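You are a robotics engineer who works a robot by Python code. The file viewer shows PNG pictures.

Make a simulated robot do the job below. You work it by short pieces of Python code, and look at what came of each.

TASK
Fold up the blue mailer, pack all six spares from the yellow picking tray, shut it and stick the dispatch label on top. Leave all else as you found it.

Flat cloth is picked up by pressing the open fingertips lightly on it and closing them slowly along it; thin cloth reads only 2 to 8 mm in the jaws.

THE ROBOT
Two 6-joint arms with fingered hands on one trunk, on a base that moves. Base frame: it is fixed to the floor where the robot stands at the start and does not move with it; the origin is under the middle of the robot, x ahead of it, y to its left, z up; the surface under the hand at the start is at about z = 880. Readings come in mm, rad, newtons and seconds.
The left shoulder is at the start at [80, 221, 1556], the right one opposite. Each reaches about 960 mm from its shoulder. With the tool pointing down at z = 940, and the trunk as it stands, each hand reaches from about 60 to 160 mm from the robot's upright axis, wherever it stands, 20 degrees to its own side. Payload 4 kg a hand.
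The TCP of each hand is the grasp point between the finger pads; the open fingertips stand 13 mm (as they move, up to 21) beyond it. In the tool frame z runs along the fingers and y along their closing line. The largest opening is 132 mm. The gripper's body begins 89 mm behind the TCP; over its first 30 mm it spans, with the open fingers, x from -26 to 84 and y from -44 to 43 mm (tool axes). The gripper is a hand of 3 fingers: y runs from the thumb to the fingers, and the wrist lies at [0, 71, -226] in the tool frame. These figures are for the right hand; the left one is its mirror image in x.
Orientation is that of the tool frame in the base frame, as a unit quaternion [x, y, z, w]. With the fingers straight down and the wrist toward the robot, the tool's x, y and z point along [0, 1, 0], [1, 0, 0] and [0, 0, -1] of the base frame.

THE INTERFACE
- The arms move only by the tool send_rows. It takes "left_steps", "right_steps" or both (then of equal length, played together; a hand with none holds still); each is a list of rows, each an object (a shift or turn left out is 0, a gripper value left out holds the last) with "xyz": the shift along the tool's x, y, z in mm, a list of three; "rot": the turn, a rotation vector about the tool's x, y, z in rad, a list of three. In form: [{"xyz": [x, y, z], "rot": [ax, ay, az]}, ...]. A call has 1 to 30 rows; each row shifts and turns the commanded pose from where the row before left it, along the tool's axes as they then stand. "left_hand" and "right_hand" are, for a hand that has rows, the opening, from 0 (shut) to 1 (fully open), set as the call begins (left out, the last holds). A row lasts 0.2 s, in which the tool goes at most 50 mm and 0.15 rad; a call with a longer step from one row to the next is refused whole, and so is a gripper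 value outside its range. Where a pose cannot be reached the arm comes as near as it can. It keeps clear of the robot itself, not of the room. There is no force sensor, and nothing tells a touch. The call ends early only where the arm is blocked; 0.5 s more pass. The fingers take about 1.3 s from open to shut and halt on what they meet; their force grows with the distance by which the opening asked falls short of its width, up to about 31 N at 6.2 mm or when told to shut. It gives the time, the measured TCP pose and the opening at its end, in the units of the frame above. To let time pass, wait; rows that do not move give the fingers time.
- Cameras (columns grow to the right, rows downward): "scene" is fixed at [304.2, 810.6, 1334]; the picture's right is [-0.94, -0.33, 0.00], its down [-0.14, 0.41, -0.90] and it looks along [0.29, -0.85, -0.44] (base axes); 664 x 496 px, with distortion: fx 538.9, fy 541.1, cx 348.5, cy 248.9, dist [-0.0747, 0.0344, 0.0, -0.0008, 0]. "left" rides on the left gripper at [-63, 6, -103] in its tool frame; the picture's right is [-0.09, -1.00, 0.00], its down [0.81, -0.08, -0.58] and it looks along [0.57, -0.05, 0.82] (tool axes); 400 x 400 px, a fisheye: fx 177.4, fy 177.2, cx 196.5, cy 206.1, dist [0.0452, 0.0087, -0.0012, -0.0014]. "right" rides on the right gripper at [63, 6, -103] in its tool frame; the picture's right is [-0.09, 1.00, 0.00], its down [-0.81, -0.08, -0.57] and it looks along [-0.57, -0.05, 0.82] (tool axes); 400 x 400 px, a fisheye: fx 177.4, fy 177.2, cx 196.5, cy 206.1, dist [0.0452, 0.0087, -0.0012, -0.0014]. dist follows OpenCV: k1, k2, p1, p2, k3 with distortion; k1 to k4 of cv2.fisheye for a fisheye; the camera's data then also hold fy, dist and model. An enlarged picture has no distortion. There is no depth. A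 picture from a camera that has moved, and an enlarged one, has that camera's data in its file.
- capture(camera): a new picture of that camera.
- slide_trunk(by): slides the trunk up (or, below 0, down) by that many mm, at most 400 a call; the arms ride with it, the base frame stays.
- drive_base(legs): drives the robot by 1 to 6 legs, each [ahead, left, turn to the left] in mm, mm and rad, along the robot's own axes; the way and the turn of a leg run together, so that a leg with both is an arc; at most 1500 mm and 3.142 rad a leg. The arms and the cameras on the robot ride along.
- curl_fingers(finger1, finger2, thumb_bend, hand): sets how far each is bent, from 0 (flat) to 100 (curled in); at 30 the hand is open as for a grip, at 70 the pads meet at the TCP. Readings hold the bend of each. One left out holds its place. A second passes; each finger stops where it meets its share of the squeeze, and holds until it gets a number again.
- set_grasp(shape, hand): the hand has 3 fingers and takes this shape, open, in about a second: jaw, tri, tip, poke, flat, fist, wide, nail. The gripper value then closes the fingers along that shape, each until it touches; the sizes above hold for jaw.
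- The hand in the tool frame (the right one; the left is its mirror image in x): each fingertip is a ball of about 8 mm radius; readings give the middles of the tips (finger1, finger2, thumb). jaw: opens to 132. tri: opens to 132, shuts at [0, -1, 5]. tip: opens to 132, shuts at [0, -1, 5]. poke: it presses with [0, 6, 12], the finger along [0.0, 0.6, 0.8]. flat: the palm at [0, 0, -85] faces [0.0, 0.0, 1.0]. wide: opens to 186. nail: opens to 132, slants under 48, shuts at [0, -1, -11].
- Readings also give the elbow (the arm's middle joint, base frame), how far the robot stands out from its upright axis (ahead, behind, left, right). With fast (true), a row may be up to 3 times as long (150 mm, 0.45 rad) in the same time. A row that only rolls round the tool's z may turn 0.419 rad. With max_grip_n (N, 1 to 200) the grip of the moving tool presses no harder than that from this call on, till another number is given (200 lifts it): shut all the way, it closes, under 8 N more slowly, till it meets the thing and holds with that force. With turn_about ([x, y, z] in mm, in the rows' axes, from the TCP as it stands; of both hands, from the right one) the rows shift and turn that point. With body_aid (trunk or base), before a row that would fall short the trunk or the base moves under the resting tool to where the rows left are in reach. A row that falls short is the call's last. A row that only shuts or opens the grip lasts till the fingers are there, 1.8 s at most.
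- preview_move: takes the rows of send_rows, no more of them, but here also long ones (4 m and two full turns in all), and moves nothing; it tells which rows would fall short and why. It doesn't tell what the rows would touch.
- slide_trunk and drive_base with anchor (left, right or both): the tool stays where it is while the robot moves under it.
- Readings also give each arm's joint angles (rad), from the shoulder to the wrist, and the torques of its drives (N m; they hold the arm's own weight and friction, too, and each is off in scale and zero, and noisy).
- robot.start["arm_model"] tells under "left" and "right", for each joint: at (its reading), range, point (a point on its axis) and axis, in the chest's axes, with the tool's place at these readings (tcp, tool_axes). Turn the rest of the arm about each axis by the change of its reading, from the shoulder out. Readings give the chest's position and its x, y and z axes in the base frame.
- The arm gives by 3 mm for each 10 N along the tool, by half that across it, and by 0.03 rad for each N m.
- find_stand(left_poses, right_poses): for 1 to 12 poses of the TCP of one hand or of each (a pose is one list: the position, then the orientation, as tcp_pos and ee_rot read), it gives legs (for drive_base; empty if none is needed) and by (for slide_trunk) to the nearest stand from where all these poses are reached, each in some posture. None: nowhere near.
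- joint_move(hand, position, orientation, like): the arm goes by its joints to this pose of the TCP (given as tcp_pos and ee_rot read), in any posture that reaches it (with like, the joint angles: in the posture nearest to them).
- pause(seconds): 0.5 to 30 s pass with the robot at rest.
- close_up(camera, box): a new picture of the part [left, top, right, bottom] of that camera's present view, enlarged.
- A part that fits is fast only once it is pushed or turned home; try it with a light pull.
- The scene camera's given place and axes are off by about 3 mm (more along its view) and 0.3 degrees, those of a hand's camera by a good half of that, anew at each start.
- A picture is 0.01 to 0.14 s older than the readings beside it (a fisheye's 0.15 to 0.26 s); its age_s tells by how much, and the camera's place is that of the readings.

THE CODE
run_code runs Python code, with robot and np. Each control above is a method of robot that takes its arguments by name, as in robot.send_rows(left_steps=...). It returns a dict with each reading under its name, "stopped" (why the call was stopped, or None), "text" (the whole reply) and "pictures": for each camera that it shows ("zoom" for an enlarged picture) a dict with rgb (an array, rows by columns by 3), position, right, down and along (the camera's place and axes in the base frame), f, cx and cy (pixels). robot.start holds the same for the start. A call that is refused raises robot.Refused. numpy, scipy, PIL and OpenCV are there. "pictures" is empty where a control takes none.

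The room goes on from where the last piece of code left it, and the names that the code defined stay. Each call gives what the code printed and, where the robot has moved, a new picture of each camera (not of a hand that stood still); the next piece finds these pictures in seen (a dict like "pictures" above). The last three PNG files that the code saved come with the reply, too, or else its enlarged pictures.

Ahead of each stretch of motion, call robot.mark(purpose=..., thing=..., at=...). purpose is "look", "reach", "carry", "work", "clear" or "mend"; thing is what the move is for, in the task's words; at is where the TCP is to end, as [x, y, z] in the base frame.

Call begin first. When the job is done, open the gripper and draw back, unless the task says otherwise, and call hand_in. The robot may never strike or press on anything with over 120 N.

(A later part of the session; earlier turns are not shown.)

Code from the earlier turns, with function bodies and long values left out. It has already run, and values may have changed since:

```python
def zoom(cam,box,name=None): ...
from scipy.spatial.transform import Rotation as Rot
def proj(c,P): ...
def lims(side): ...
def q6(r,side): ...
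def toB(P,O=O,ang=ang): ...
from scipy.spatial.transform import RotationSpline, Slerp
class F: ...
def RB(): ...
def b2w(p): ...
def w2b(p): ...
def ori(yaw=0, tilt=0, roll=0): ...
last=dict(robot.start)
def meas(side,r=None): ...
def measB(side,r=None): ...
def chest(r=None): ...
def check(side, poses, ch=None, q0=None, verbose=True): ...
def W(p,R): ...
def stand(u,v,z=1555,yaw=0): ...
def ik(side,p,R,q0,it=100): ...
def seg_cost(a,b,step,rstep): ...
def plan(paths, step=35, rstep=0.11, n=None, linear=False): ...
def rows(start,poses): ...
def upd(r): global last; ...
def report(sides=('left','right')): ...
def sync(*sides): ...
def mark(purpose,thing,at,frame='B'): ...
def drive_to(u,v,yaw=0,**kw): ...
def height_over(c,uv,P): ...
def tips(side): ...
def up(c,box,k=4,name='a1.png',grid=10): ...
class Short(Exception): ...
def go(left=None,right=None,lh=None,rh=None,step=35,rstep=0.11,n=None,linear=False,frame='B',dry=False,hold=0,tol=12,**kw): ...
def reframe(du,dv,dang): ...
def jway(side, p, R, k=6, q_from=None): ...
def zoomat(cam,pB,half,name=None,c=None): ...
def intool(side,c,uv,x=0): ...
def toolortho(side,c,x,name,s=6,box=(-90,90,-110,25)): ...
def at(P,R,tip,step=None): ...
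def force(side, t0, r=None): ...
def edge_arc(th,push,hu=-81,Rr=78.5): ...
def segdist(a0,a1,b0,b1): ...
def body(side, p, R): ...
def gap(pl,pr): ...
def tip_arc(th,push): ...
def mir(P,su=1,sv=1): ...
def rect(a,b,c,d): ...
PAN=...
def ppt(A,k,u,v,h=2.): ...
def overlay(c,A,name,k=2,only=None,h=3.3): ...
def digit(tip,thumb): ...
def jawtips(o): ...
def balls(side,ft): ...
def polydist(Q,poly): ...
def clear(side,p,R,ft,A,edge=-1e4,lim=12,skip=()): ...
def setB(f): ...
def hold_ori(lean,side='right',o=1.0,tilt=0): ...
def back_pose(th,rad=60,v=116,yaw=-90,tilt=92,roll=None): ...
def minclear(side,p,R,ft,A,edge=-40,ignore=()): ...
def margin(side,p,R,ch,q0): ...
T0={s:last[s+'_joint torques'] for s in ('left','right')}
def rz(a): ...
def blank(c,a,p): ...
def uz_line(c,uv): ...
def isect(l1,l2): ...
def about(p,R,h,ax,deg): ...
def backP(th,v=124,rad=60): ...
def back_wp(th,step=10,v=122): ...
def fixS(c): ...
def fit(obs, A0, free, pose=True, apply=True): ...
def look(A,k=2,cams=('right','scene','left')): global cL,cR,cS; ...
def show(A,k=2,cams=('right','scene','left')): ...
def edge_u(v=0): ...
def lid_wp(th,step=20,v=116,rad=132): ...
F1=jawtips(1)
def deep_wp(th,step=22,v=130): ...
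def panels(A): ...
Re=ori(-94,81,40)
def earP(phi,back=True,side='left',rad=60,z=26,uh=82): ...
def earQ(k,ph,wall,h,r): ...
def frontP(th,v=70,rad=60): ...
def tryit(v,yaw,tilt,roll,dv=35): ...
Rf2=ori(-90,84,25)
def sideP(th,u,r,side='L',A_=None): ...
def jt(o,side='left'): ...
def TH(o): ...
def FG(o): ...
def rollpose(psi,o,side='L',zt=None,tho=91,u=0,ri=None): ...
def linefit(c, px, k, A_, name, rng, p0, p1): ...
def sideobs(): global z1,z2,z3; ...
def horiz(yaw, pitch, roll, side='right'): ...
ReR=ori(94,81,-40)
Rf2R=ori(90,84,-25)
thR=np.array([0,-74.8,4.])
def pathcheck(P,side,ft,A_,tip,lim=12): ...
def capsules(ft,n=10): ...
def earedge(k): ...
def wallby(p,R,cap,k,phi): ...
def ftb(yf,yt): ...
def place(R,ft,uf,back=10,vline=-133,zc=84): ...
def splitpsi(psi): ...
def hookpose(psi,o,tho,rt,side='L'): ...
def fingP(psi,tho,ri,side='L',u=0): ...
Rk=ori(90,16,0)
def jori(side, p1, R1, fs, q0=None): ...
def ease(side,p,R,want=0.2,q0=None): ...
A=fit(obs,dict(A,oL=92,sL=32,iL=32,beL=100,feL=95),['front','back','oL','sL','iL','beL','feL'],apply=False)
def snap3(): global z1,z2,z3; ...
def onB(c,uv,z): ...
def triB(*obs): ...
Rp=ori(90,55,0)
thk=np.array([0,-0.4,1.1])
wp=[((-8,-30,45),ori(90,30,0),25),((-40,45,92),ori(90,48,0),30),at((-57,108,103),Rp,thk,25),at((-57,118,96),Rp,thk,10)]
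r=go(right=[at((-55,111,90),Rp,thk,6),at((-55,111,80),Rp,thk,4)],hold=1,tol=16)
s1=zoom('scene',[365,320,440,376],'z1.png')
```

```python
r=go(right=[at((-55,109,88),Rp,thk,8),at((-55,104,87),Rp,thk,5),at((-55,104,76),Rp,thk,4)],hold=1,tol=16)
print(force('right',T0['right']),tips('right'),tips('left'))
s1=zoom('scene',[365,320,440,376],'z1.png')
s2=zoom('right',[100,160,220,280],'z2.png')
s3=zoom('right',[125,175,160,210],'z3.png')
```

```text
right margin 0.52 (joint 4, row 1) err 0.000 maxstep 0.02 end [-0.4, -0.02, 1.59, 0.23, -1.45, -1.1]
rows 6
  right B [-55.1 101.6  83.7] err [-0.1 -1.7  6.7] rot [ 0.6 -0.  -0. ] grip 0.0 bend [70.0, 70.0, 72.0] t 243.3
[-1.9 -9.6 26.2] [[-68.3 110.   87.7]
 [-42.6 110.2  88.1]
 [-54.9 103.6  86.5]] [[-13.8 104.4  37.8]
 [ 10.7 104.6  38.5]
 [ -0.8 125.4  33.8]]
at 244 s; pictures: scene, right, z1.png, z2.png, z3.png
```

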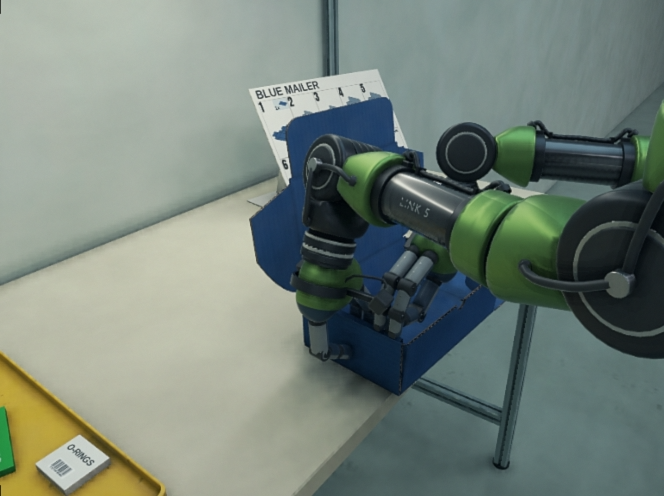

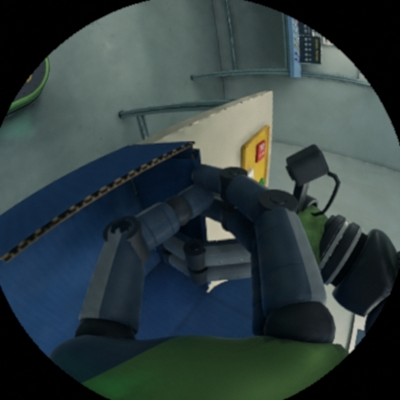

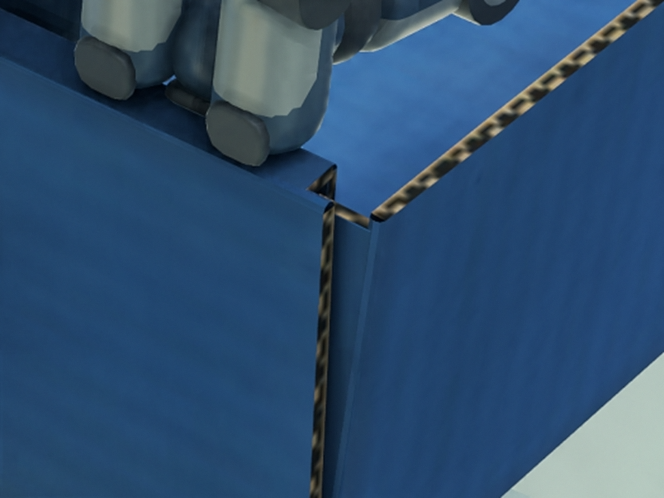

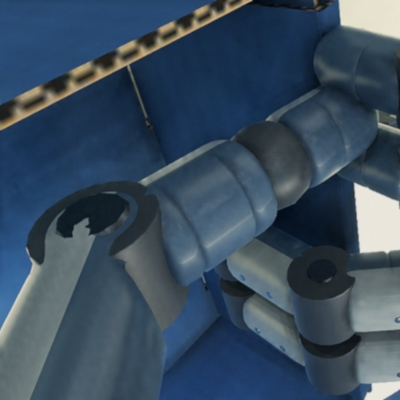

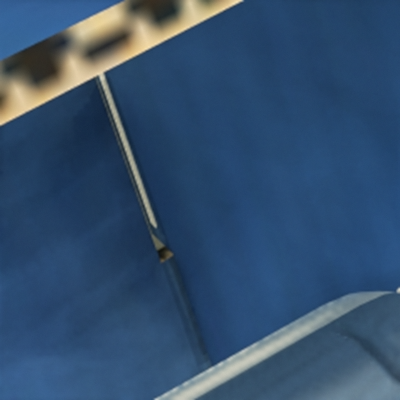

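```python
np.set_printoptions(precision=2,suppress=True)
print('ReR',ReR,'Rf2R',Rf2R,'thR',thR,'F1',F1,'Re',Re,'Rf2',Rf2,'Rk',Rk)
np.set_printoptions(precision=1,suppress=True)
```

```text
ReR [[-0.76 -0.64  0.03]
 [-0.05  0.11  0.99]
 [-0.64  0.76 -0.12]] Rf2R [[-0.91 -0.42  0.04]
 [ 0.    0.1   0.99]
 [-0.42  0.9  -0.09]] thR [  0.  -74.8   4. ] F1 [[12, 74.3, 5], [-12, 74.3, 5], [0, -74.8, 4]] Re [[ 0.76 -0.64  0.03]
 [-0.05 -0.11 -0.99]
 [ 0.64  0.76 -0.12]] Rf2 [[ 0.91 -0.42  0.04]
 [ 0.   -0.1  -0.99]
 [ 0.42  0.9  -0.09]] Rk [[-1.    0.    0.  ]
 [ 0.    0.96  0.28]
 [ 0.    0.28 -0.96]]
at 244 s; pictures: none, as the robot has not moved
```

```python
A.update(front=86,back=87)
for ph,h in ((45,22),(55,20),(68,12),(90,14),(120,16),(155,20)):
    print(ph,earQ('beR',ph,87,h,58),earQ('feR',ph,86,h,58))
report()
wl=[((-2,119,38),ori(-90,18,0),4),((-2,120,62),ori(-90,18,0),20),((-2,114,108),ori(-90,20,0),25)]
wr=[at((-52,92,104),Rp,thk,15),((-35,20,125),ori(90,62,-5)),((-5,-90,140),ori(90,72,-15))]
P=go(left=wl,right=wr,dry=True)
mark('clear','left wall of the blue mailer, locked',(-2,114,108))
r=go(left=wl,right=wr,lh=0.3)
look(A)
```

```text
45 [  47.9 -170.7   25.8] [ -48.3 -170.7   26.3]
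55 [  40.  -164.    24.2] [ -40.4 -164.    24.9]
68 [  31.5 -153.5   16.6] [ -31.7 -153.5   17.5]
90 [  23.8 -132.5   19. ] [ -24.1 -132.5   20. ]
120 [  26.9 -102.2   20.9] [ -27.3 -102.2   21.8]
155 [ 49.  -74.4  23.7] [-49.4 -74.4  24.3]
  left B [ -0.9 119.   37. ] err [ 1.1 -2.   5. ] rot [-0.1 -0.1  0.1] grip 15.2 bend [67.0, 67.0, 68.0] t 243.3
  right B [-55.1 101.6  83.7] err [-0.1 -1.7  6.7] rot [ 0.6 -0.  -0. ] grip 0.0 bend [70.0, 70.0, 72.0] t 243.3
left margin 0.16 (joint 4, row 7) err 0.000 maxstep 0.04 end [-0.32, 0.14, 1.64, -0.35, -1.85, -1.42]
right margin 0.47 (joint 4, row 1) err 0.000 maxstep 0.14 end [0.28, -0.08, 1.68, 0.6, -1.48, -1.86]
rows 8 every row is in reach
left fingertips at the last pose, as now bent (base frame): [[475.0, 258.0, 990.0], [498.0, 249.0, 990.0], [494.0, 272.0, 985.0]]
right fingertips at the last pose, as now bent (base frame): [[405.0, 91.0, 1024.0], [426.0, 82.0, 1030.0], [414.0, 80.0, 1025.0]]
left margin 0.16 (joint 4, row 7) err 0.000 maxstep 0.04 end [-0.32, 0.14, 1.64, -0.35, -1.85, -1.42]
right margin 0.47 (joint 4, row 1) err 0.000 maxstep 0.14 end [0.28, -0.08, 1.68, 0.6, -1.48, -1.86]
rows 8
  left B [ -4.7 112.2 109.1] err [-2.7 -1.8  1.1] rot [0.  0.2 0.2] grip 40.3 bend [58.0, 58.0, 58.0] t 246.2
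  right B [ -6.2 -90.4 142.3] err [-1.2 -0.4  2.3] rot [ 0.1  0.2 -0.1] grip 0.0 bend [72.0, 71.0, 72.0] t 246.2
at 246 s; pictures: scene, right, left, a1.png, a2.png, a3.png
```

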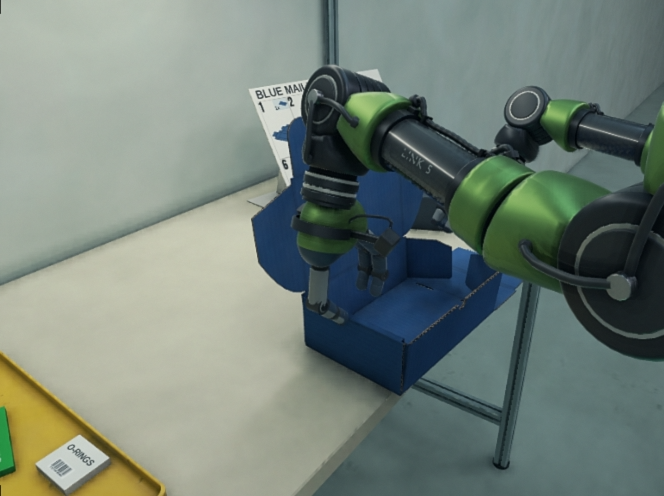

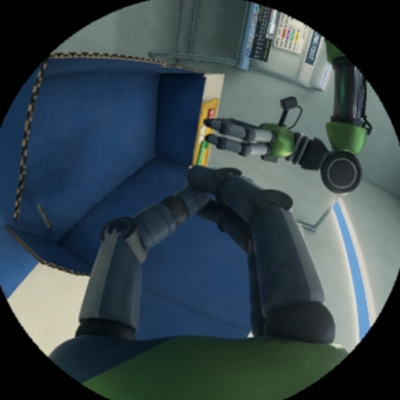

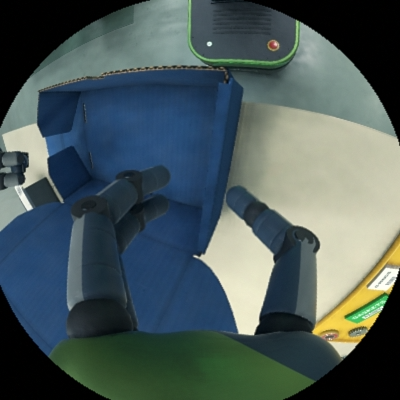

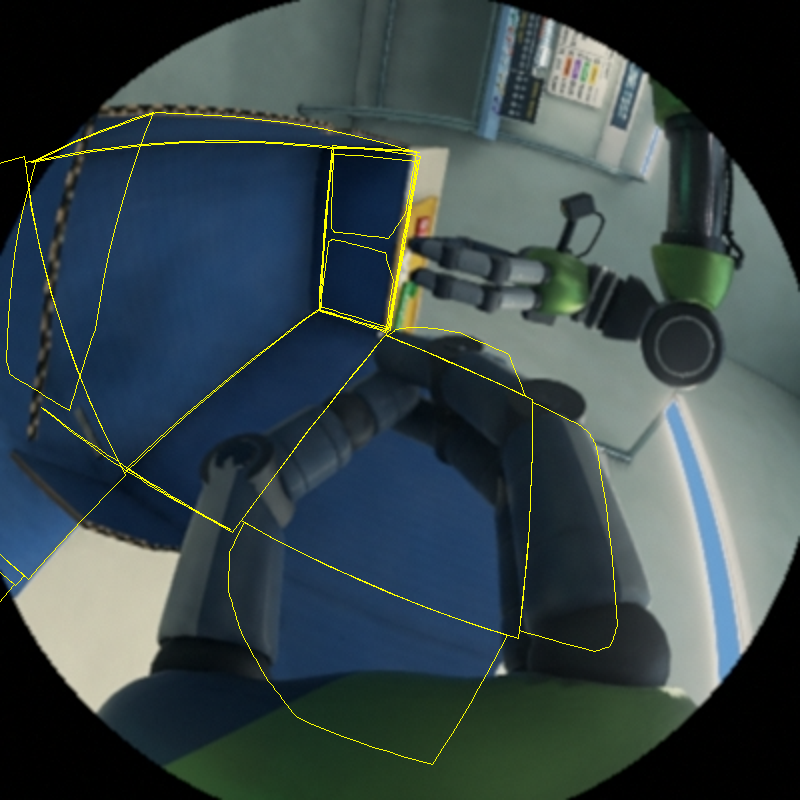

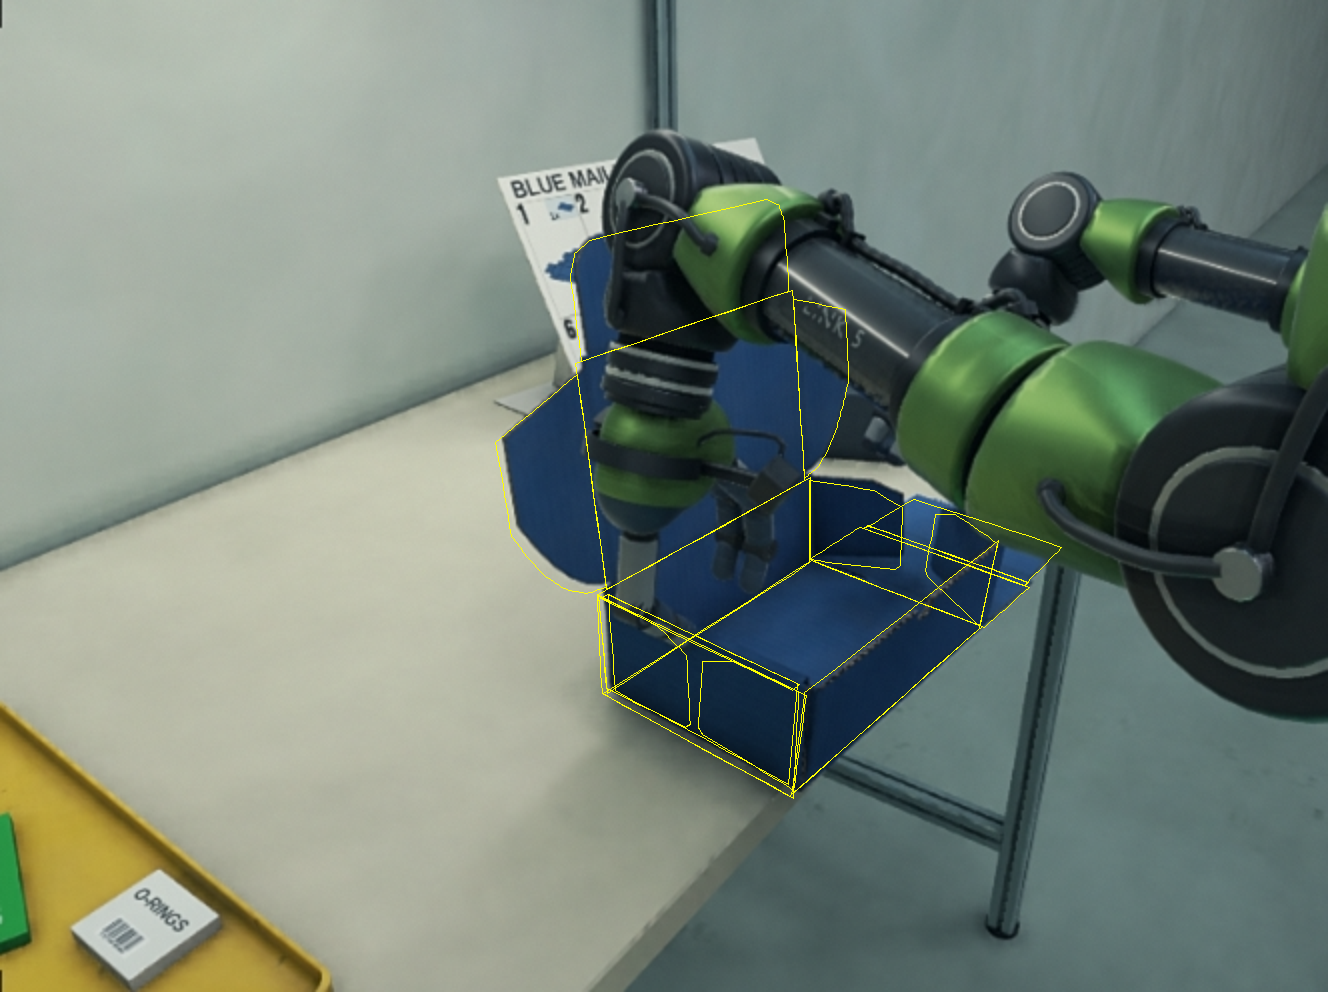

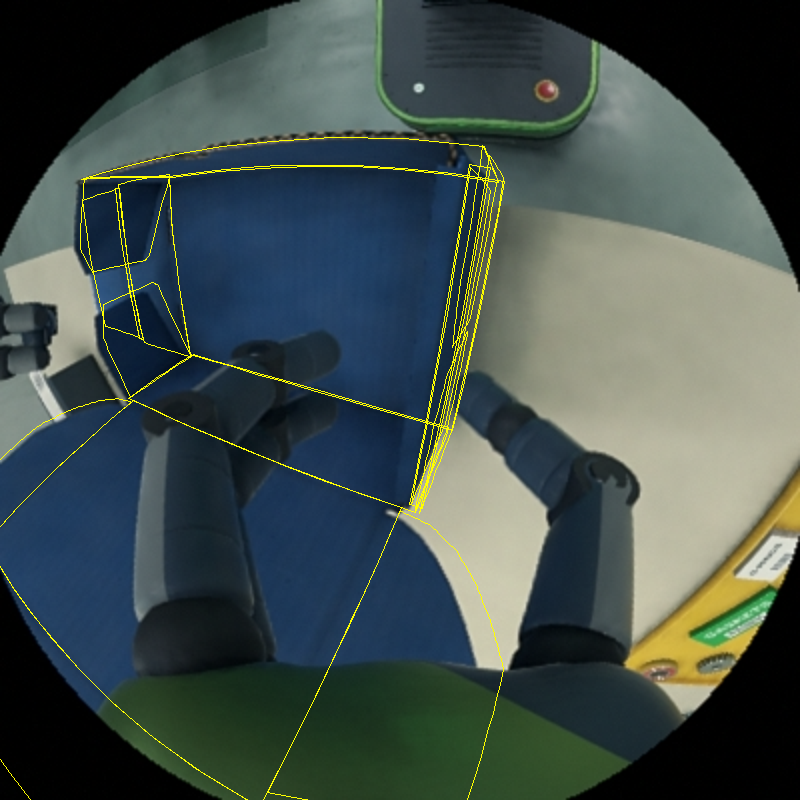

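```python
z1=zoom('right',[135,60,215,180],'z1.png')
z2=zoom('scene',[370,215,530,335],'z2.png')
z3=zoom('left',[25,70,135,210],'z3.png')
```

```text
at 246 s; pictures: z1.png, z2.png, z3.png
```

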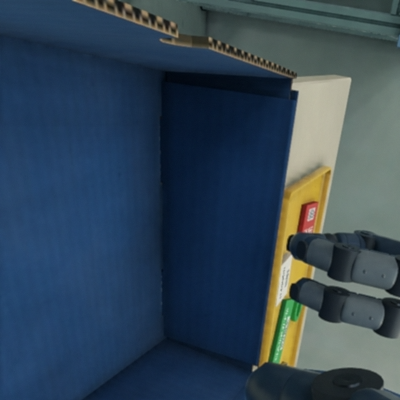

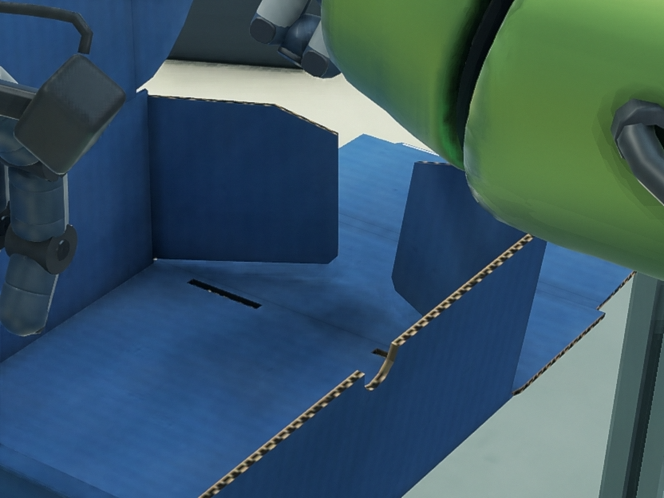

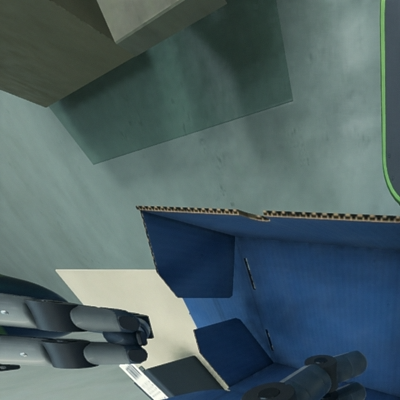

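```python
print(PAN['beR'][0],PAN['feR'][0])
z4=zoom('left',[195,50,265,120],'z4.png')
obs=[(z2,1,(190,282),'base',59,-120.5),(z2,1,(260,306),'base',26,-120.5),
     (z3,1,(245,258),'base',-59,-120.5),(z3,1,(254,290),'base',-26,-120.5),(z3,1,(268,331),'base',26,-120.5),(z3,1,(273,350),'base',59,-120.5),
     (z3,1,(137,207),'front',-160,-123,0),(z1,1,(296,74),'front',-160,123,0),(z1,1,(166,339),'base',80,117),(z2,1,(604,313),'oR',-81,-206)]
A2=fit(obs,A,['front'],apply=False)
```

```text
[(84, -123), (84, -197), (88, -201), (141, -201), (154, -177), (158, -123)] [(-84, -123), (-84, -197), (-88, -201), (-141, -201), (-154, -177), (-158, -123)]
pose [ 1.2 -9.9  0.8] {'back': 87, 'lid': -4.0, 'beL': 90, 'wL': 0.6, 'front': 85.7, 'feL': 90, 'oL': 90, 'sL': 90, 'iL': 90, 'feR': 63.2, 'beR': 67.8} res [1.2 1.7 0.5 1.6 4.3 1.3 0.8 3.1 0.3 4. ]
at 246 s; pictures: z4.png
```

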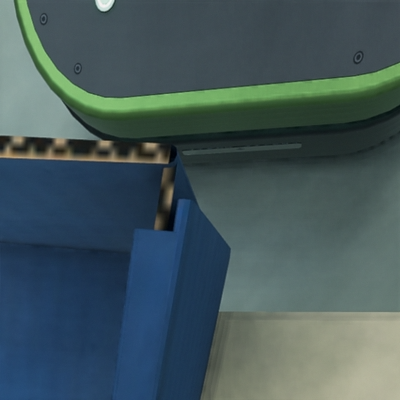

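```python
obs=[(z2,1,(190,282),'base',59,-120.5),(z2,1,(260,306),'base',26,-120.5),
     (z3,1,(245,258),'base',-59,-120.5),(z3,1,(254,290),'base',-26,-120.5),(z3,1,(273,350),'base',59,-120.5),
     (z3,1,(137,207),'front',-160,-123,0),(z4,1,(172,144),'front',-160,123,0),(z1,1,(166,339),'base',80,117),
     (z2,1,(338,133),'beR',141,-201),(z2,1,(338,257),'beR',84,-197),(z2,1,(415,162),'feR',-141,-201),(z2,1,(391,271),'feR',-84,-197),
     (z3,1,(176,297),'feR',-141,-201),(z3,1,(196,330),'beR',141,-201)]
A=fit(obs,A,['front','back','feR','beR'],apply=True)
look(A); print(edge_u(-200),edge_u(0),edge_u(-290))
```

```text
pose [  2.2 -10.1   0.7] {'back': 86.1, 'lid': -4.0, 'beL': 90, 'wL': 0.6, 'front': 84.8, 'feL': 90, 'oL': 90, 'sL': 90, 'iL': 90, 'feR': 61.5, 'beR': 56.4} res [1.6 2.1 1.  1.  1.1 1.3 1.5 1.1 0.3 5.6 1.  6.4 1.1 3. ]
-45.008455561096916 -61.71772645759378 -37.48928365767335
at 246 s; pictures: a1.png, a2.png, a3.png
```

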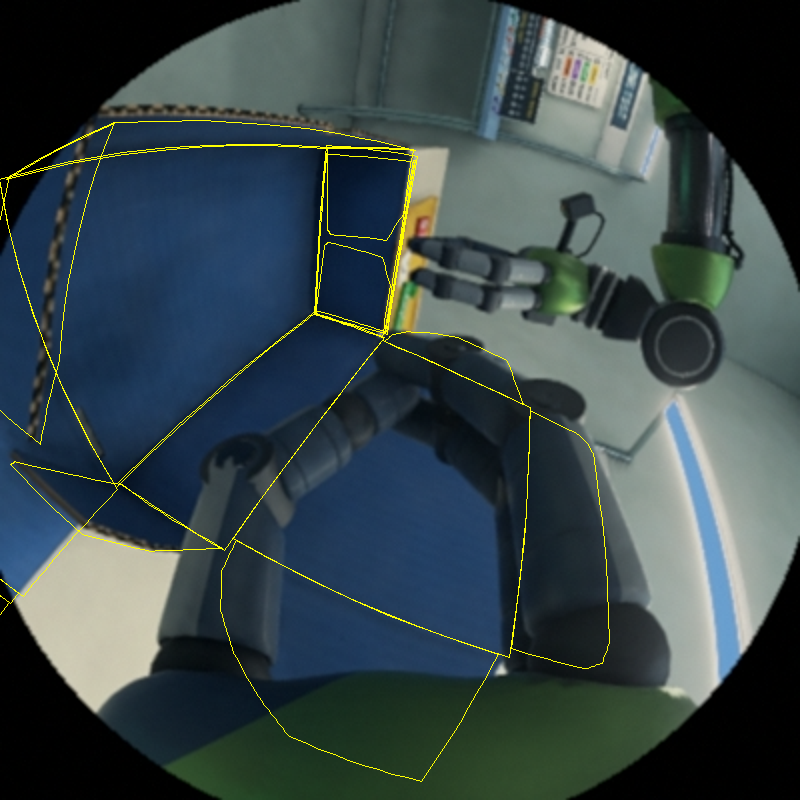

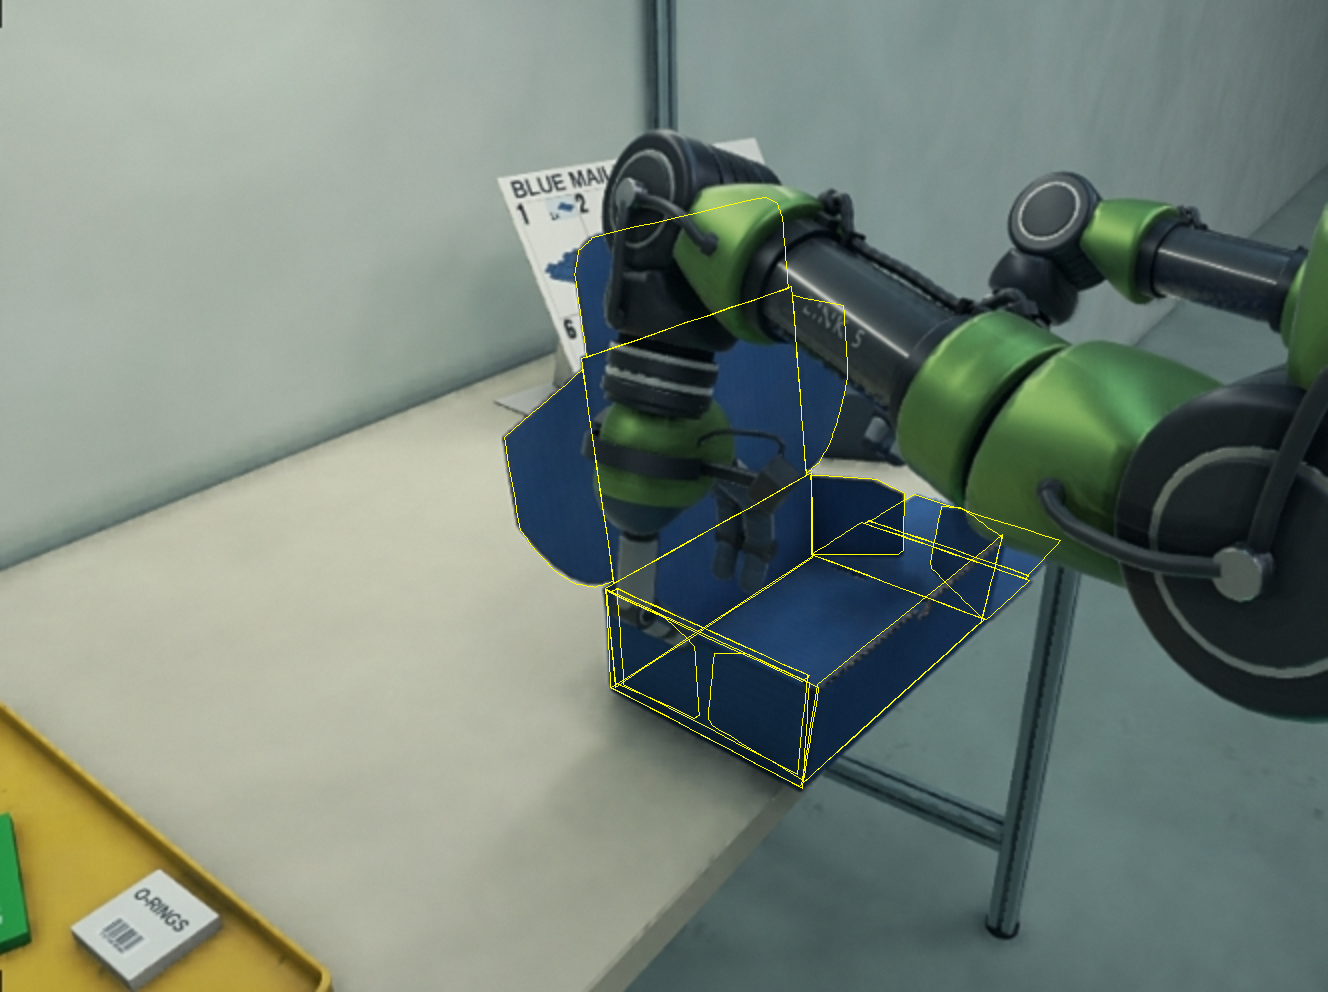

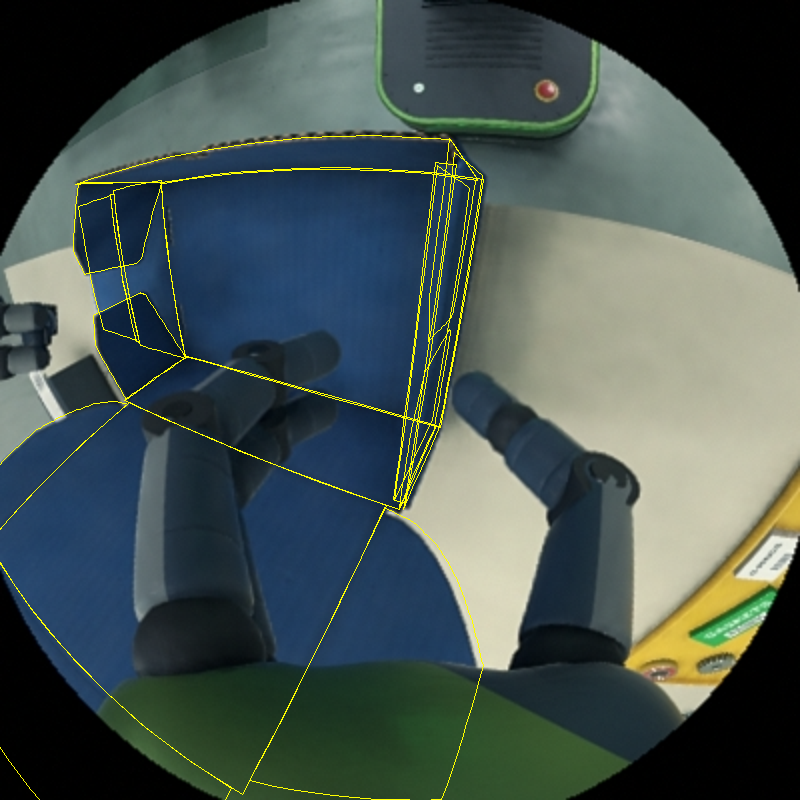

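```python
RkL=ori(-90,24,0); ftkL=[[-12.3,5.3,4.9],[12,5.1,4.7],[0.4,-1.5,2.1]]
print(measB('right')[0],measB('left')[0])
wl=[((-2,75,105),ori(-90,22,0)),((0,46,60),RkL),((0,42,22),RkL,20),((0,42,5),RkL,8)]
wr=[((-4,-160,150),ori(90,78,-28)),at((40,-190,75),ReR,thR),at((50,-178,36),ReR,thR,25),at(earQ('beR',46,86,24,58),ReR,thR,15)]
P=go(left=wl,right=wr,dry=True)
pathcheck(P,'right',F1,A,thR)
pathcheck(P,'left',ftkL,A,np.zeros(3))
for ph in (145,155,160,165):
    for yw in (0,-8):
        Rr=Rot.from_euler('z',yw,degrees=True).as_matrix()@ReR
        p,_=at(earQ('beR',ph,86,22,58),Rr,thR);print('b',ph,yw,clear('right',p,Rr,F1,{**A,'beR':ph},edge=-45))
        Rr=Rot.from_euler('z',-yw,degrees=True).as_matrix()@Rf2R
        p,_=at(earQ('feR',ph,85,22,58),Rr,thR);print('f',ph,yw,clear('right',p,Rr,F1,{**A,'feR':ph,'beR':80},edge=-45))
```

```text
[ -9.4 -80.2 142.3] [ -5.4 122.4 109.1]
left margin 0.15 (joint 4, row 1) err 0.000 maxstep 0.08 end [-0.46, 0.22, 1.24, -0.26, -1.56, -1.17]
right margin 0.32 (joint 5, row 8) err 0.000 maxstep 0.16 end [0.57, 0.07, 1.2, 0.99, -1.34, -2.69]
rows 9 every row is in reach
left fingertips at the last pose, as now bent (base frame): [[444.0, 168.0, 892.0], [466.0, 159.0, 892.0], [474.0, 212.0, 870.0]]
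right fingertips at the last pose, as now bent (base frame): [[382.0, 4.0, 962.0], [398.0, -2.0, 978.0], [390.0, -4.0, 968.0]]
0 [  20. -137.   79.]  169
1 [  28. -164.   83.] th2-beR:4 182
2 [  33. -179.   85.]  187
3 [  37. -189.   80.]  191
4 [  41. -190.   71.]  188
5 [  47. -183.   48.]  179
6 [  50. -177.   35.]  173
7 [  49. -174.   30.]  170
8 [  48. -170.   28.] th2-beR:10 167
0 [ -3. 102. 107.]  169
1 [ -2.  82. 106.]  182
2 [ -1.  66. 100.]  187
3 [-0. 52. 77.]  191
4 [ 0. 45. 54.] th0-iL:10 th0-sL:11 188
5 [ 0. 43. 34.] th0-sL:5 th0-iL:5 th0-oL:11 179
6 [-0. 42. 19.] th0-iL:-1 th0-sL:0 palm-sL:1 palm-iL:1 f12-base:5 th2-base:5 173
7 [-0. 42. 10.] palm-sL:-6 palm-iL:-6 f12-base:-4 f22-base:-4 th2-base:-4 palm-oL:-1 170
8 [-0. 42.  5.] palm-iL:-10 palm-sL:-9 f12-base:-8 f22-base:-8 th2-base:-8 f12-table:-6 167
b 145 0 th2-beR:0 palm-feR:7
f 145 0 th2-feR:0 th1-feR:7
b 145 -8 palm-feR:-4 th2-beR:0 th0-feR:7
f 145 -8 th2-feR:0 th1-feR:10
b 155 0 th2-beR:0 palm-feR:3
f 155 0 th2-feR:0 th1-feR:4 th0-feR:9 th0-front:11 th1-front:12
b 155 -8 palm-feR:-5 th2-beR:0 cam-feR:12
f 155 -8 th2-feR:0 th1-feR:7
b 160 0 th2-beR:0 palm-feR:3
f 160 0 th2-feR:0 th1-feR:2 th0-feR:4 th0-front:6 th1-front:7
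b 160 -8 palm-feR:-7 th2-beR:0 cam-feR:7
f 160 -8 th2-feR:0 th1-feR:5 th0-feR:11
b 165 0 th2-beR:0 palm-feR:4 cam-feR:11 th1-beR:12
f 165 0 th0-feR:0 th1-feR:0 th2-feR:0 th0-front:1 th1-front:3 th2-front:9
b 165 -8 palm-feR:-8 th2-beR:0 cam-feR:3
f 165 -8 th2-feR:0 th1-feR:3 th0-feR:7 th0-front:9 th1-front:10
at 246 s; pictures: scene
```

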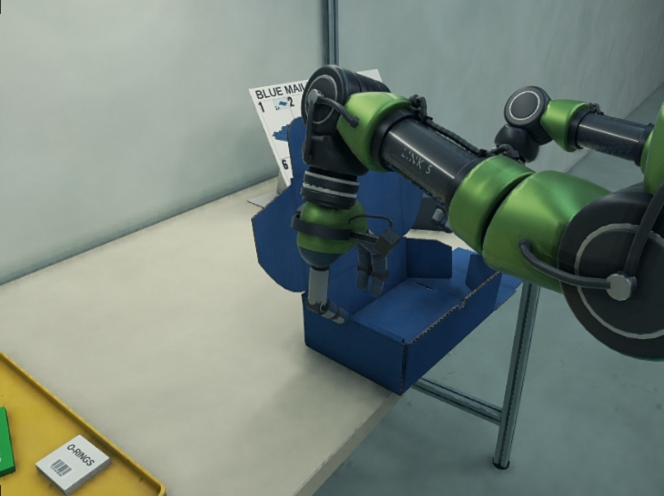

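```python
RkL=ori(-90,22,0)
wl=[((-2,66,106),ori(-90,22,0)),((0,24,66),RkL),((0,16,24),RkL,20),((0,16,5),RkL,8)]
wr=[((-6,-170,152),ori(90,78,-28)),at((40,-195,75),ReR,thR),at((50,-180,40),ReR,thR,25),at(earQ('beR',43,86,26,58),ReR,thR,15)]
P=go(left=wl,right=wr,dry=True)
pathcheck(P,'right',F1,A,thR)
pathcheck(P,'left',ftkL,A,np.zeros(3))
for ph in (56,70,90,110,130,145,158):
    p,_=at(earQ('beR',ph,86,27,58),ReR,thR);print('b',ph,clear('right',p,ReR,F1,{**A,'beR':ph},edge=-45),gap(W((0,16,12),RkL),W(p,ReR)))
    p,_=at(earQ('feR',ph,85,22,58),Rf2R,thR);print('f',ph,clear('right',p,Rf2R,F1,{**A,'feR':ph,'beR':80},edge=-45),gap(W((0,16,12),RkL),W(p,Rf2R)))
```

```text
left margin 0.14 (joint 4, row 1) err 0.000 maxstep 0.09 end [-0.53, 0.26, 1.18, -0.28, -1.58, -1.1]
right margin 0.32 (joint 5, row 9) err 0.000 maxstep 0.15 end [0.57, 0.07, 1.2, 0.99, -1.34, -2.68]
rows 10 every row is in reach
left fingertips at the last pose, as now bent (base frame): [[435.0, 143.0, 891.0], [457.0, 134.0, 891.0], [464.0, 188.0, 871.0]]
right fingertips at the last pose, as now bent (base frame): [[384.0, 2.0, 964.0], [400.0, -4.0, 980.0], [392.0, -7.0, 970.0]]
0 [  18. -138.   79.]  171
1 [  24. -168.   84.] th2-beR:7 184
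2 [  30. -184.   87.]  186
3 [  35. -193.   83.]  179
4 [  39. -195.   76.]  172
5 [  43. -191.   61.]  163
6 [  49. -183.   44.]  152
7 [  50. -178.   37.]  148
8 [  51. -174.   32.]  145
9 [  50. -172.   30.]  143
0 [ -3. 103. 108.]  171
1 [ -2.  82. 107.]  184
2 [ -2.  62. 105.]  186
3 [-1. 40. 90.]  179
4 [-0. 25. 68.]  172
5 [ 0. 19. 49.]  163
6 [ 0. 16. 30.]  152
7 [-0. 16. 18.] f12-base:4 f22-base:4 th2-base:4 f12-table:7 f22-table:7 th2-table:7 148
8 [-0. 16. 10.] f12-base:-5 f22-base:-4 th2-base:-4 f12-table:-2 f22-table:-1 th2-table:-1 145
9 [-0. 16.  5.] f12-base:-8 f22-base:-8 th2-base:-8 f12-table:-6 f22-table:-6 th2-table:-6 143
b 56 th2-beR:0 th1-beR:12 (132, 'fing', 'thumb')
f 56 th2-feR:0 (142, 'fing', 'thumb')
b 70 th2-beR:0 (121, 'fing', 'thumb')
f 70 th2-feR:0 (128, 'fing', 'thumb')
b 90 th2-beR:0 (102, 'fing', 'thumb')
f 90 th2-feR:0 (108, 'fing', 'thumb')
b 110 th2-beR:0 (81, 'fing', 'thumb')
f 110 th2-feR:0 (89, 'fing', 'thumb')
b 130 th2-beR:0 (63, 'fing', 'thumb')
f 130 th2-feR:0 (75, 'fing', 'thumb')
b 145 th2-beR:0 palm-feR:10 (52, 'fing', 'thumb')
f 145 th2-feR:0 th1-feR:7 (69, 'fing', 'thumb')
b 158 th2-beR:0 palm-feR:7 (47, 'fing', 'thumb')
f 158 th2-feR:0 th1-feR:3 th0-feR:6 th0-front:8 th1-front:9 (69, 'fing', 'thumb')
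at 246 s; pictures: scene
```

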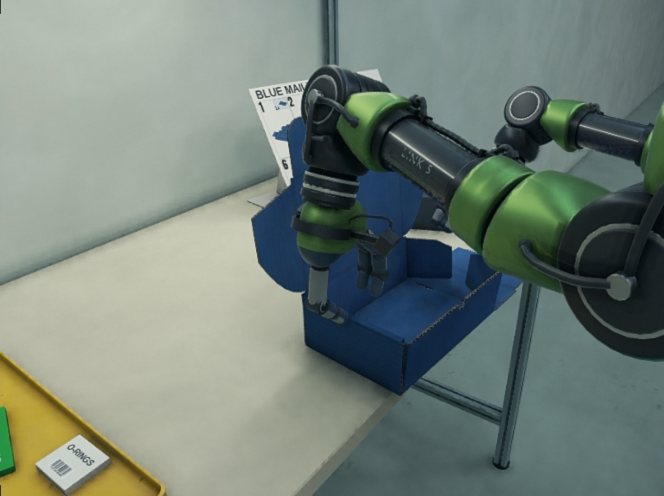

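```python
T0['left']=last['left_joint torques']
mark('reach','back right ear of the blue mailer (left hand holds the base)',wr[-1][0])
r=go(left=wl,right=wr,lh=0,rh=1,max_grip_n=200,tol=16)
print(force('left',T0['left']),tips('left'),tips('right'))
look(A,cams=('right','left'))
```

```text
left margin 0.14 (joint 4, row 1) err 0.000 maxstep 0.09 end [-0.53, 0.26, 1.18, -0.28, -1.58, -1.1]
right margin 0.32 (joint 5, row 9) err 0.000 maxstep 0.15 end [0.57, 0.07, 1.2, 0.99, -1.34, -2.68]
rows 10
  left B [-0.1 11.  13.1] err [-0.1 -5.   8.1] rot [-0.7  0.1 -0. ] grip 0.2 bend [72.0, 72.0, 76.0] t 249.5
  right B [   0.2 -166.9   89. ] err [-1.7  0.6  1.7] rot [-0.   0.3 -0.3] grip 132.0 bend [30.0, 30.0, 30.0] t 249.5
[-5.2 -6.4 18.3] [[-11.2   6.1  10.8]
 [ 12.    6.   11.9]
 [  0.4   8.3  16.7]] [[ -56.5 -154.1  136.7]
 [ -37.7 -153.5  152.7]
 [  48.8 -170.5   31.6]]
at 250 s; pictures: scene, right, left, a1.png, a2.png
```

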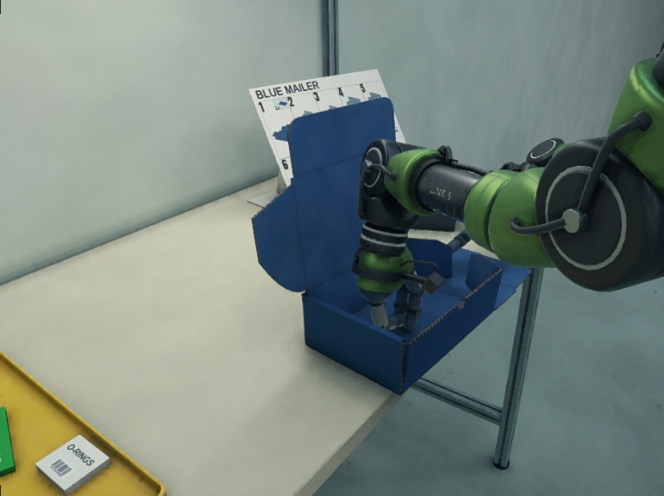

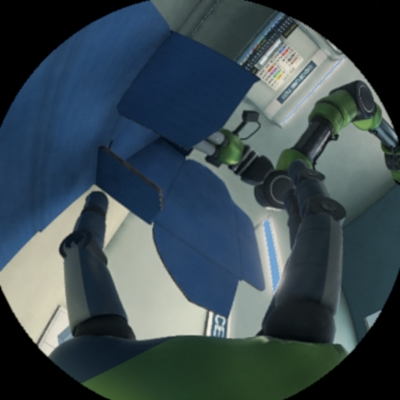

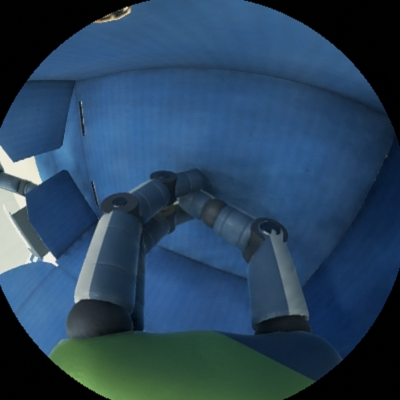

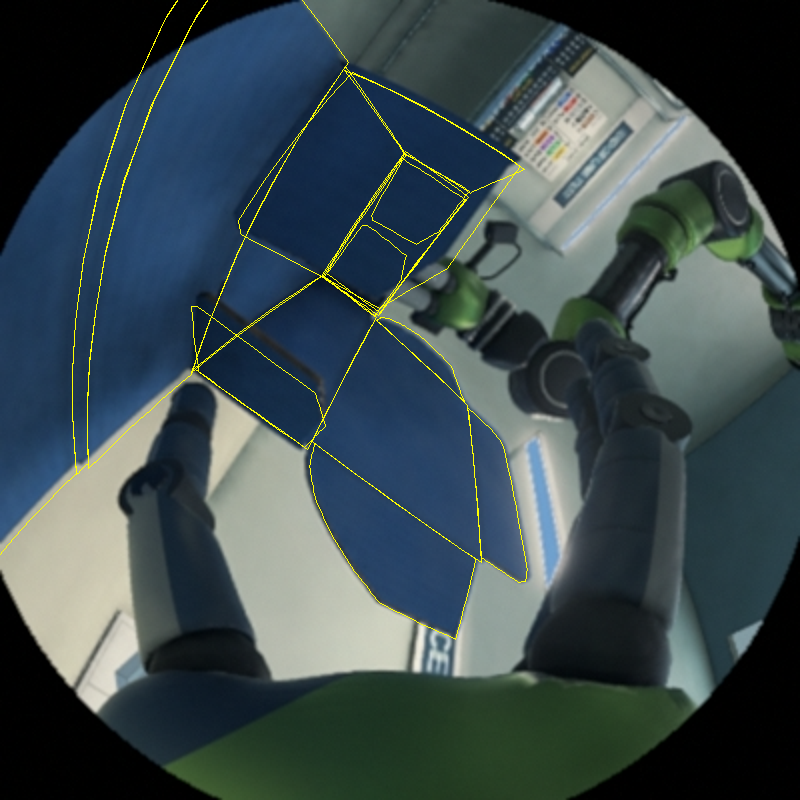

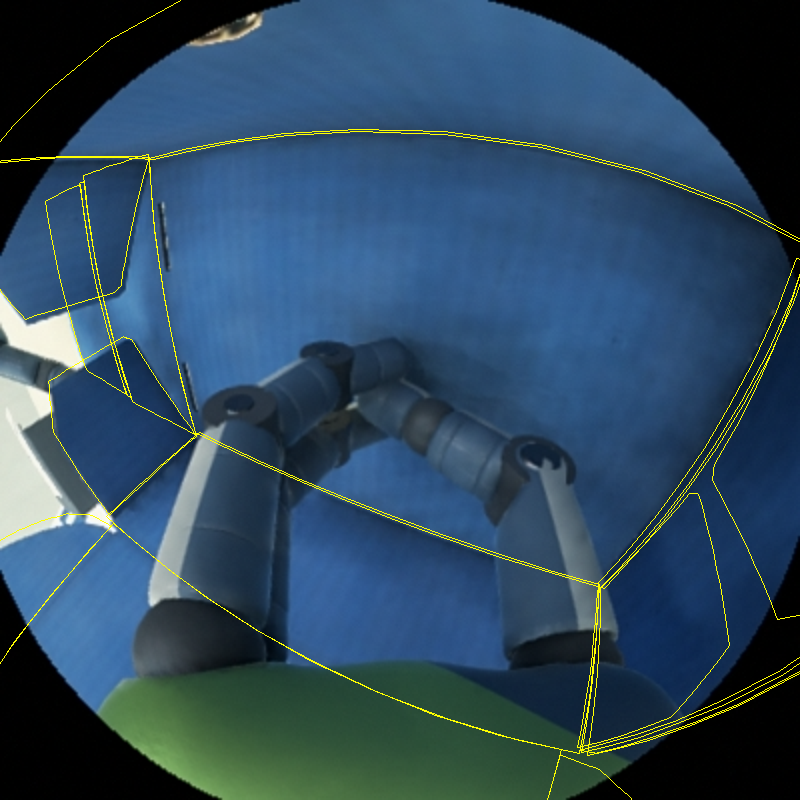

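```python
wr=[at(earQ('beR',ph,86,26,58),ReR,thR,22) for ph in (65,90,115,138,158)]
mark('work','back right ear of the blue mailer, creased inward',wr[-1][0])
T0['right']=last['right_joint torques']
r=go(right=wr,hold=1)
print(force('right',T0['right']),tips('left'),tips('right'))
look({**A,'beR':158},cams=('right','left'))
```

```text
right margin 0.34 (joint 5, row 0) err 0.000 maxstep 0.06 end [0.31, -0.02, 1.3, 1.01, -1.14, -2.53]
rows 7
  right B [  2.  -68.9  88.8] err [-2.1 -0.5  1.7] rot [-0.   0.2 -0.1] grip 132.1 bend [30.0, 30.0, 25.0] t 251.9
[-0.5 -1.2  0.6] [[-11.1   6.3  10.8]
 [ 12.1   6.1  11.9]
 [ -0.3   8.2  16.8]] [[-54.9 -56.3 136.4]
 [-36.2 -55.6 152.4]
 [ 51.  -72.8  30.9]]
at 252 s; pictures: scene, right, a1.png, a2.png
```

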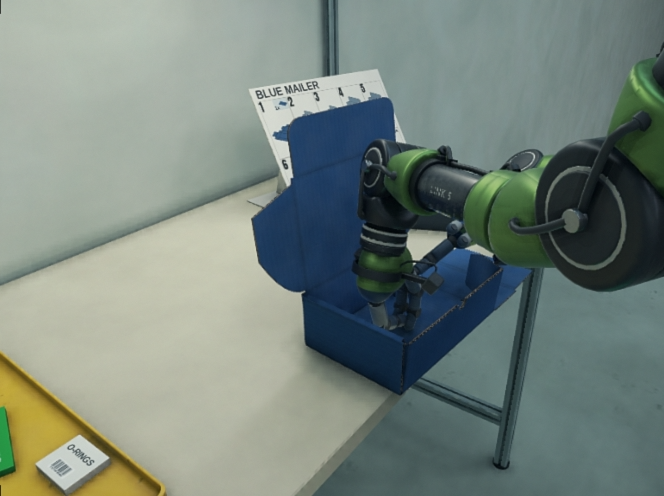

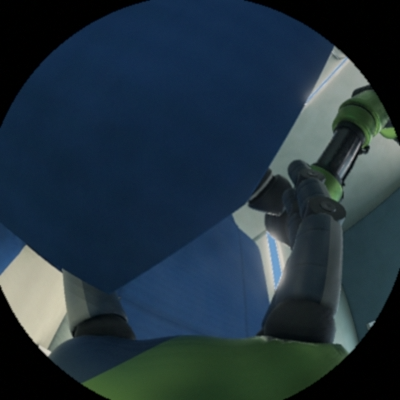

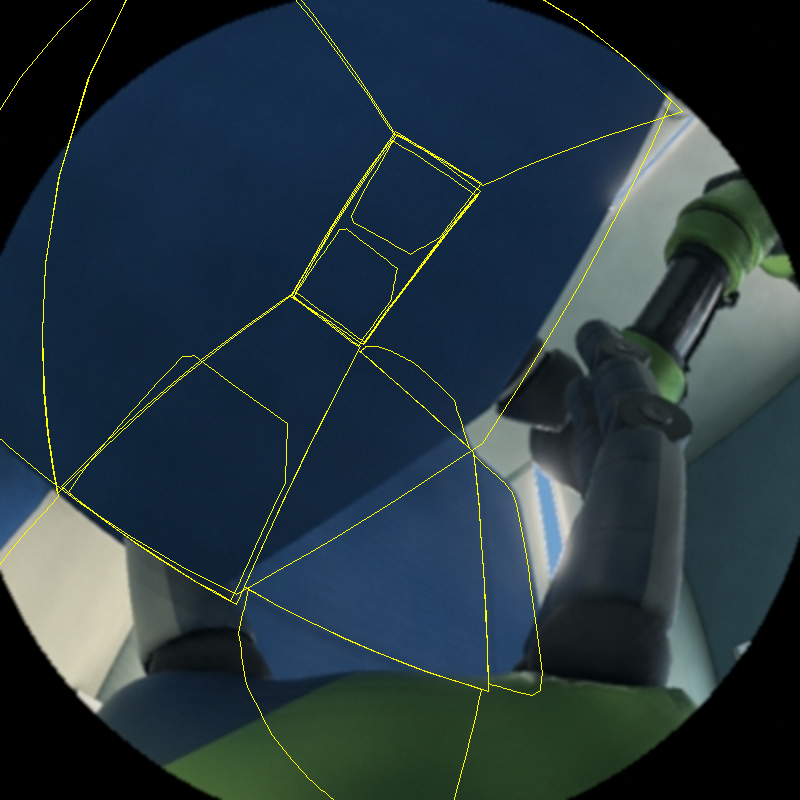

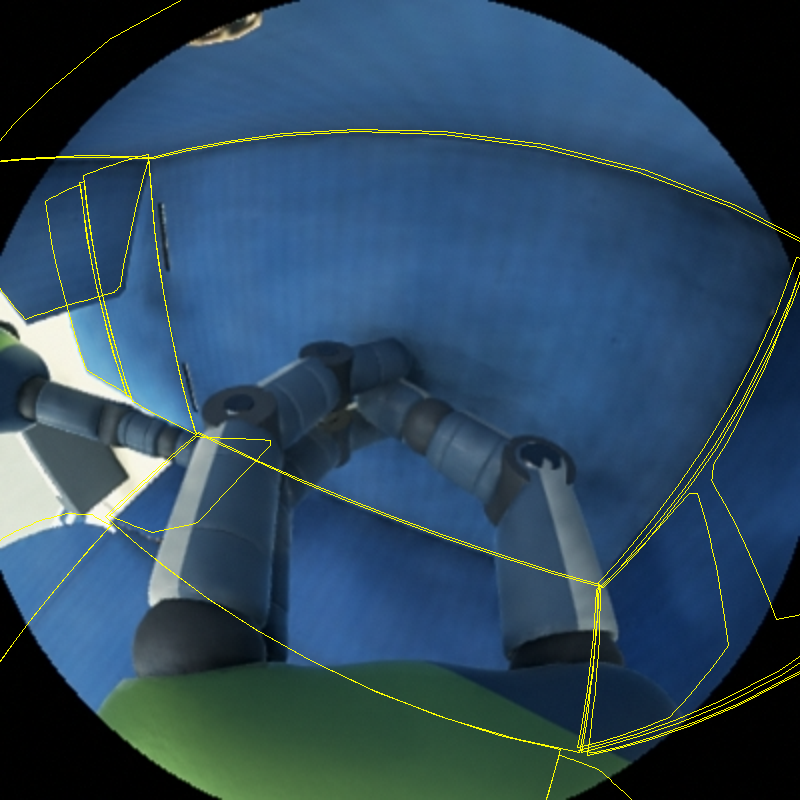

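```python
Rm=Slerp([0,1],Rot.from_matrix([ReR,Rf2R]))(0.5).as_matrix()
wr=[at((34,-105,28),ReR,thR,30),at((30,-150,28),ReR,thR,30),at((8,-188,28),Rm,thR,30),at((-30,-186,27),Rf2R,thR,25)]+[at(earQ('feR',ph,85,22,58),Rf2R,thR,22) for ph in (58,85,112,136,158)]
P=go(right=wr,dry=True)
pathcheck(P,'right',F1,{**A,'beR':160},thR)
mark('work','front right ear of the blue mailer, creased inward',wr[-1][0])
r=go(right=wr,hold=1)
print(force('right',T0['right']),tips('left'),tips('right'))
look({**A,'beR':82,'feR':158},cams=('right','left'))
```

```text
right margin 0.34 (joint 5, row 2) err 0.000 maxstep 0.10 end [0.38, -0.22, 1.54, 0.89, -1.33, -2.28]
rows 12 every row is in reach
right fingertips at the last pose, as now bent (base frame): [[313.0, 142.0, 1037.0], [333.0, 135.0, 1047.0], [376.0, 102.0, 908.0]]
0 [ 37. -97.  28.]  67
1 [  32. -123.   28.]  93
2 [  30. -151.   28.]  120
3 [  17. -181.   28.]  150
4 [ -10. -190.   28.]  162
5 [ -31. -182.   27.]  158
6 [ -39. -162.   28.] th2-feR:4 141
7 [ -30. -144.   29.] th2-feR:-8 th1-feR:3 122
8 [ -24. -124.   29.] th1-feR:-10 th2-feR:-5 th0-feR:7 102
9 [ -28. -105.   29.] th1-feR:-10 th0-feR:-9 th2-feR:11 85
10 [-37. -86.  28.] th0-feR:-11 th1-feR:-4 72
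11 [-52. -73.  27.] th0-feR:-10 th1-feR:1 th0-front:8 th1-front:9 70
right margin 0.34 (joint 5, row 2) err 0.000 maxstep 0.10 end [0.38, -0.22, 1.54, 0.89, -1.33, -2.28]
rows 13
  right B [-86.4 -68.9  95.3] err [-2.2  0.   0.9] rot [-0.1 -0.2 -0.2] grip 132.1 bend [30.0, 30.0, 26.0] t 254.8
[ 0.1 -4.3  1.5] [[-11.1   6.4  10.8]
 [ 12.1   6.3  11.9]
 [ -0.3   8.3  16.8]] [[-128.7  -56.1  156.1]
 [-106.5  -56.7  166.8]
 [ -53.9  -73.9   26.1]]
at 255 s; pictures: scene, right, a1.png, a2.png
```

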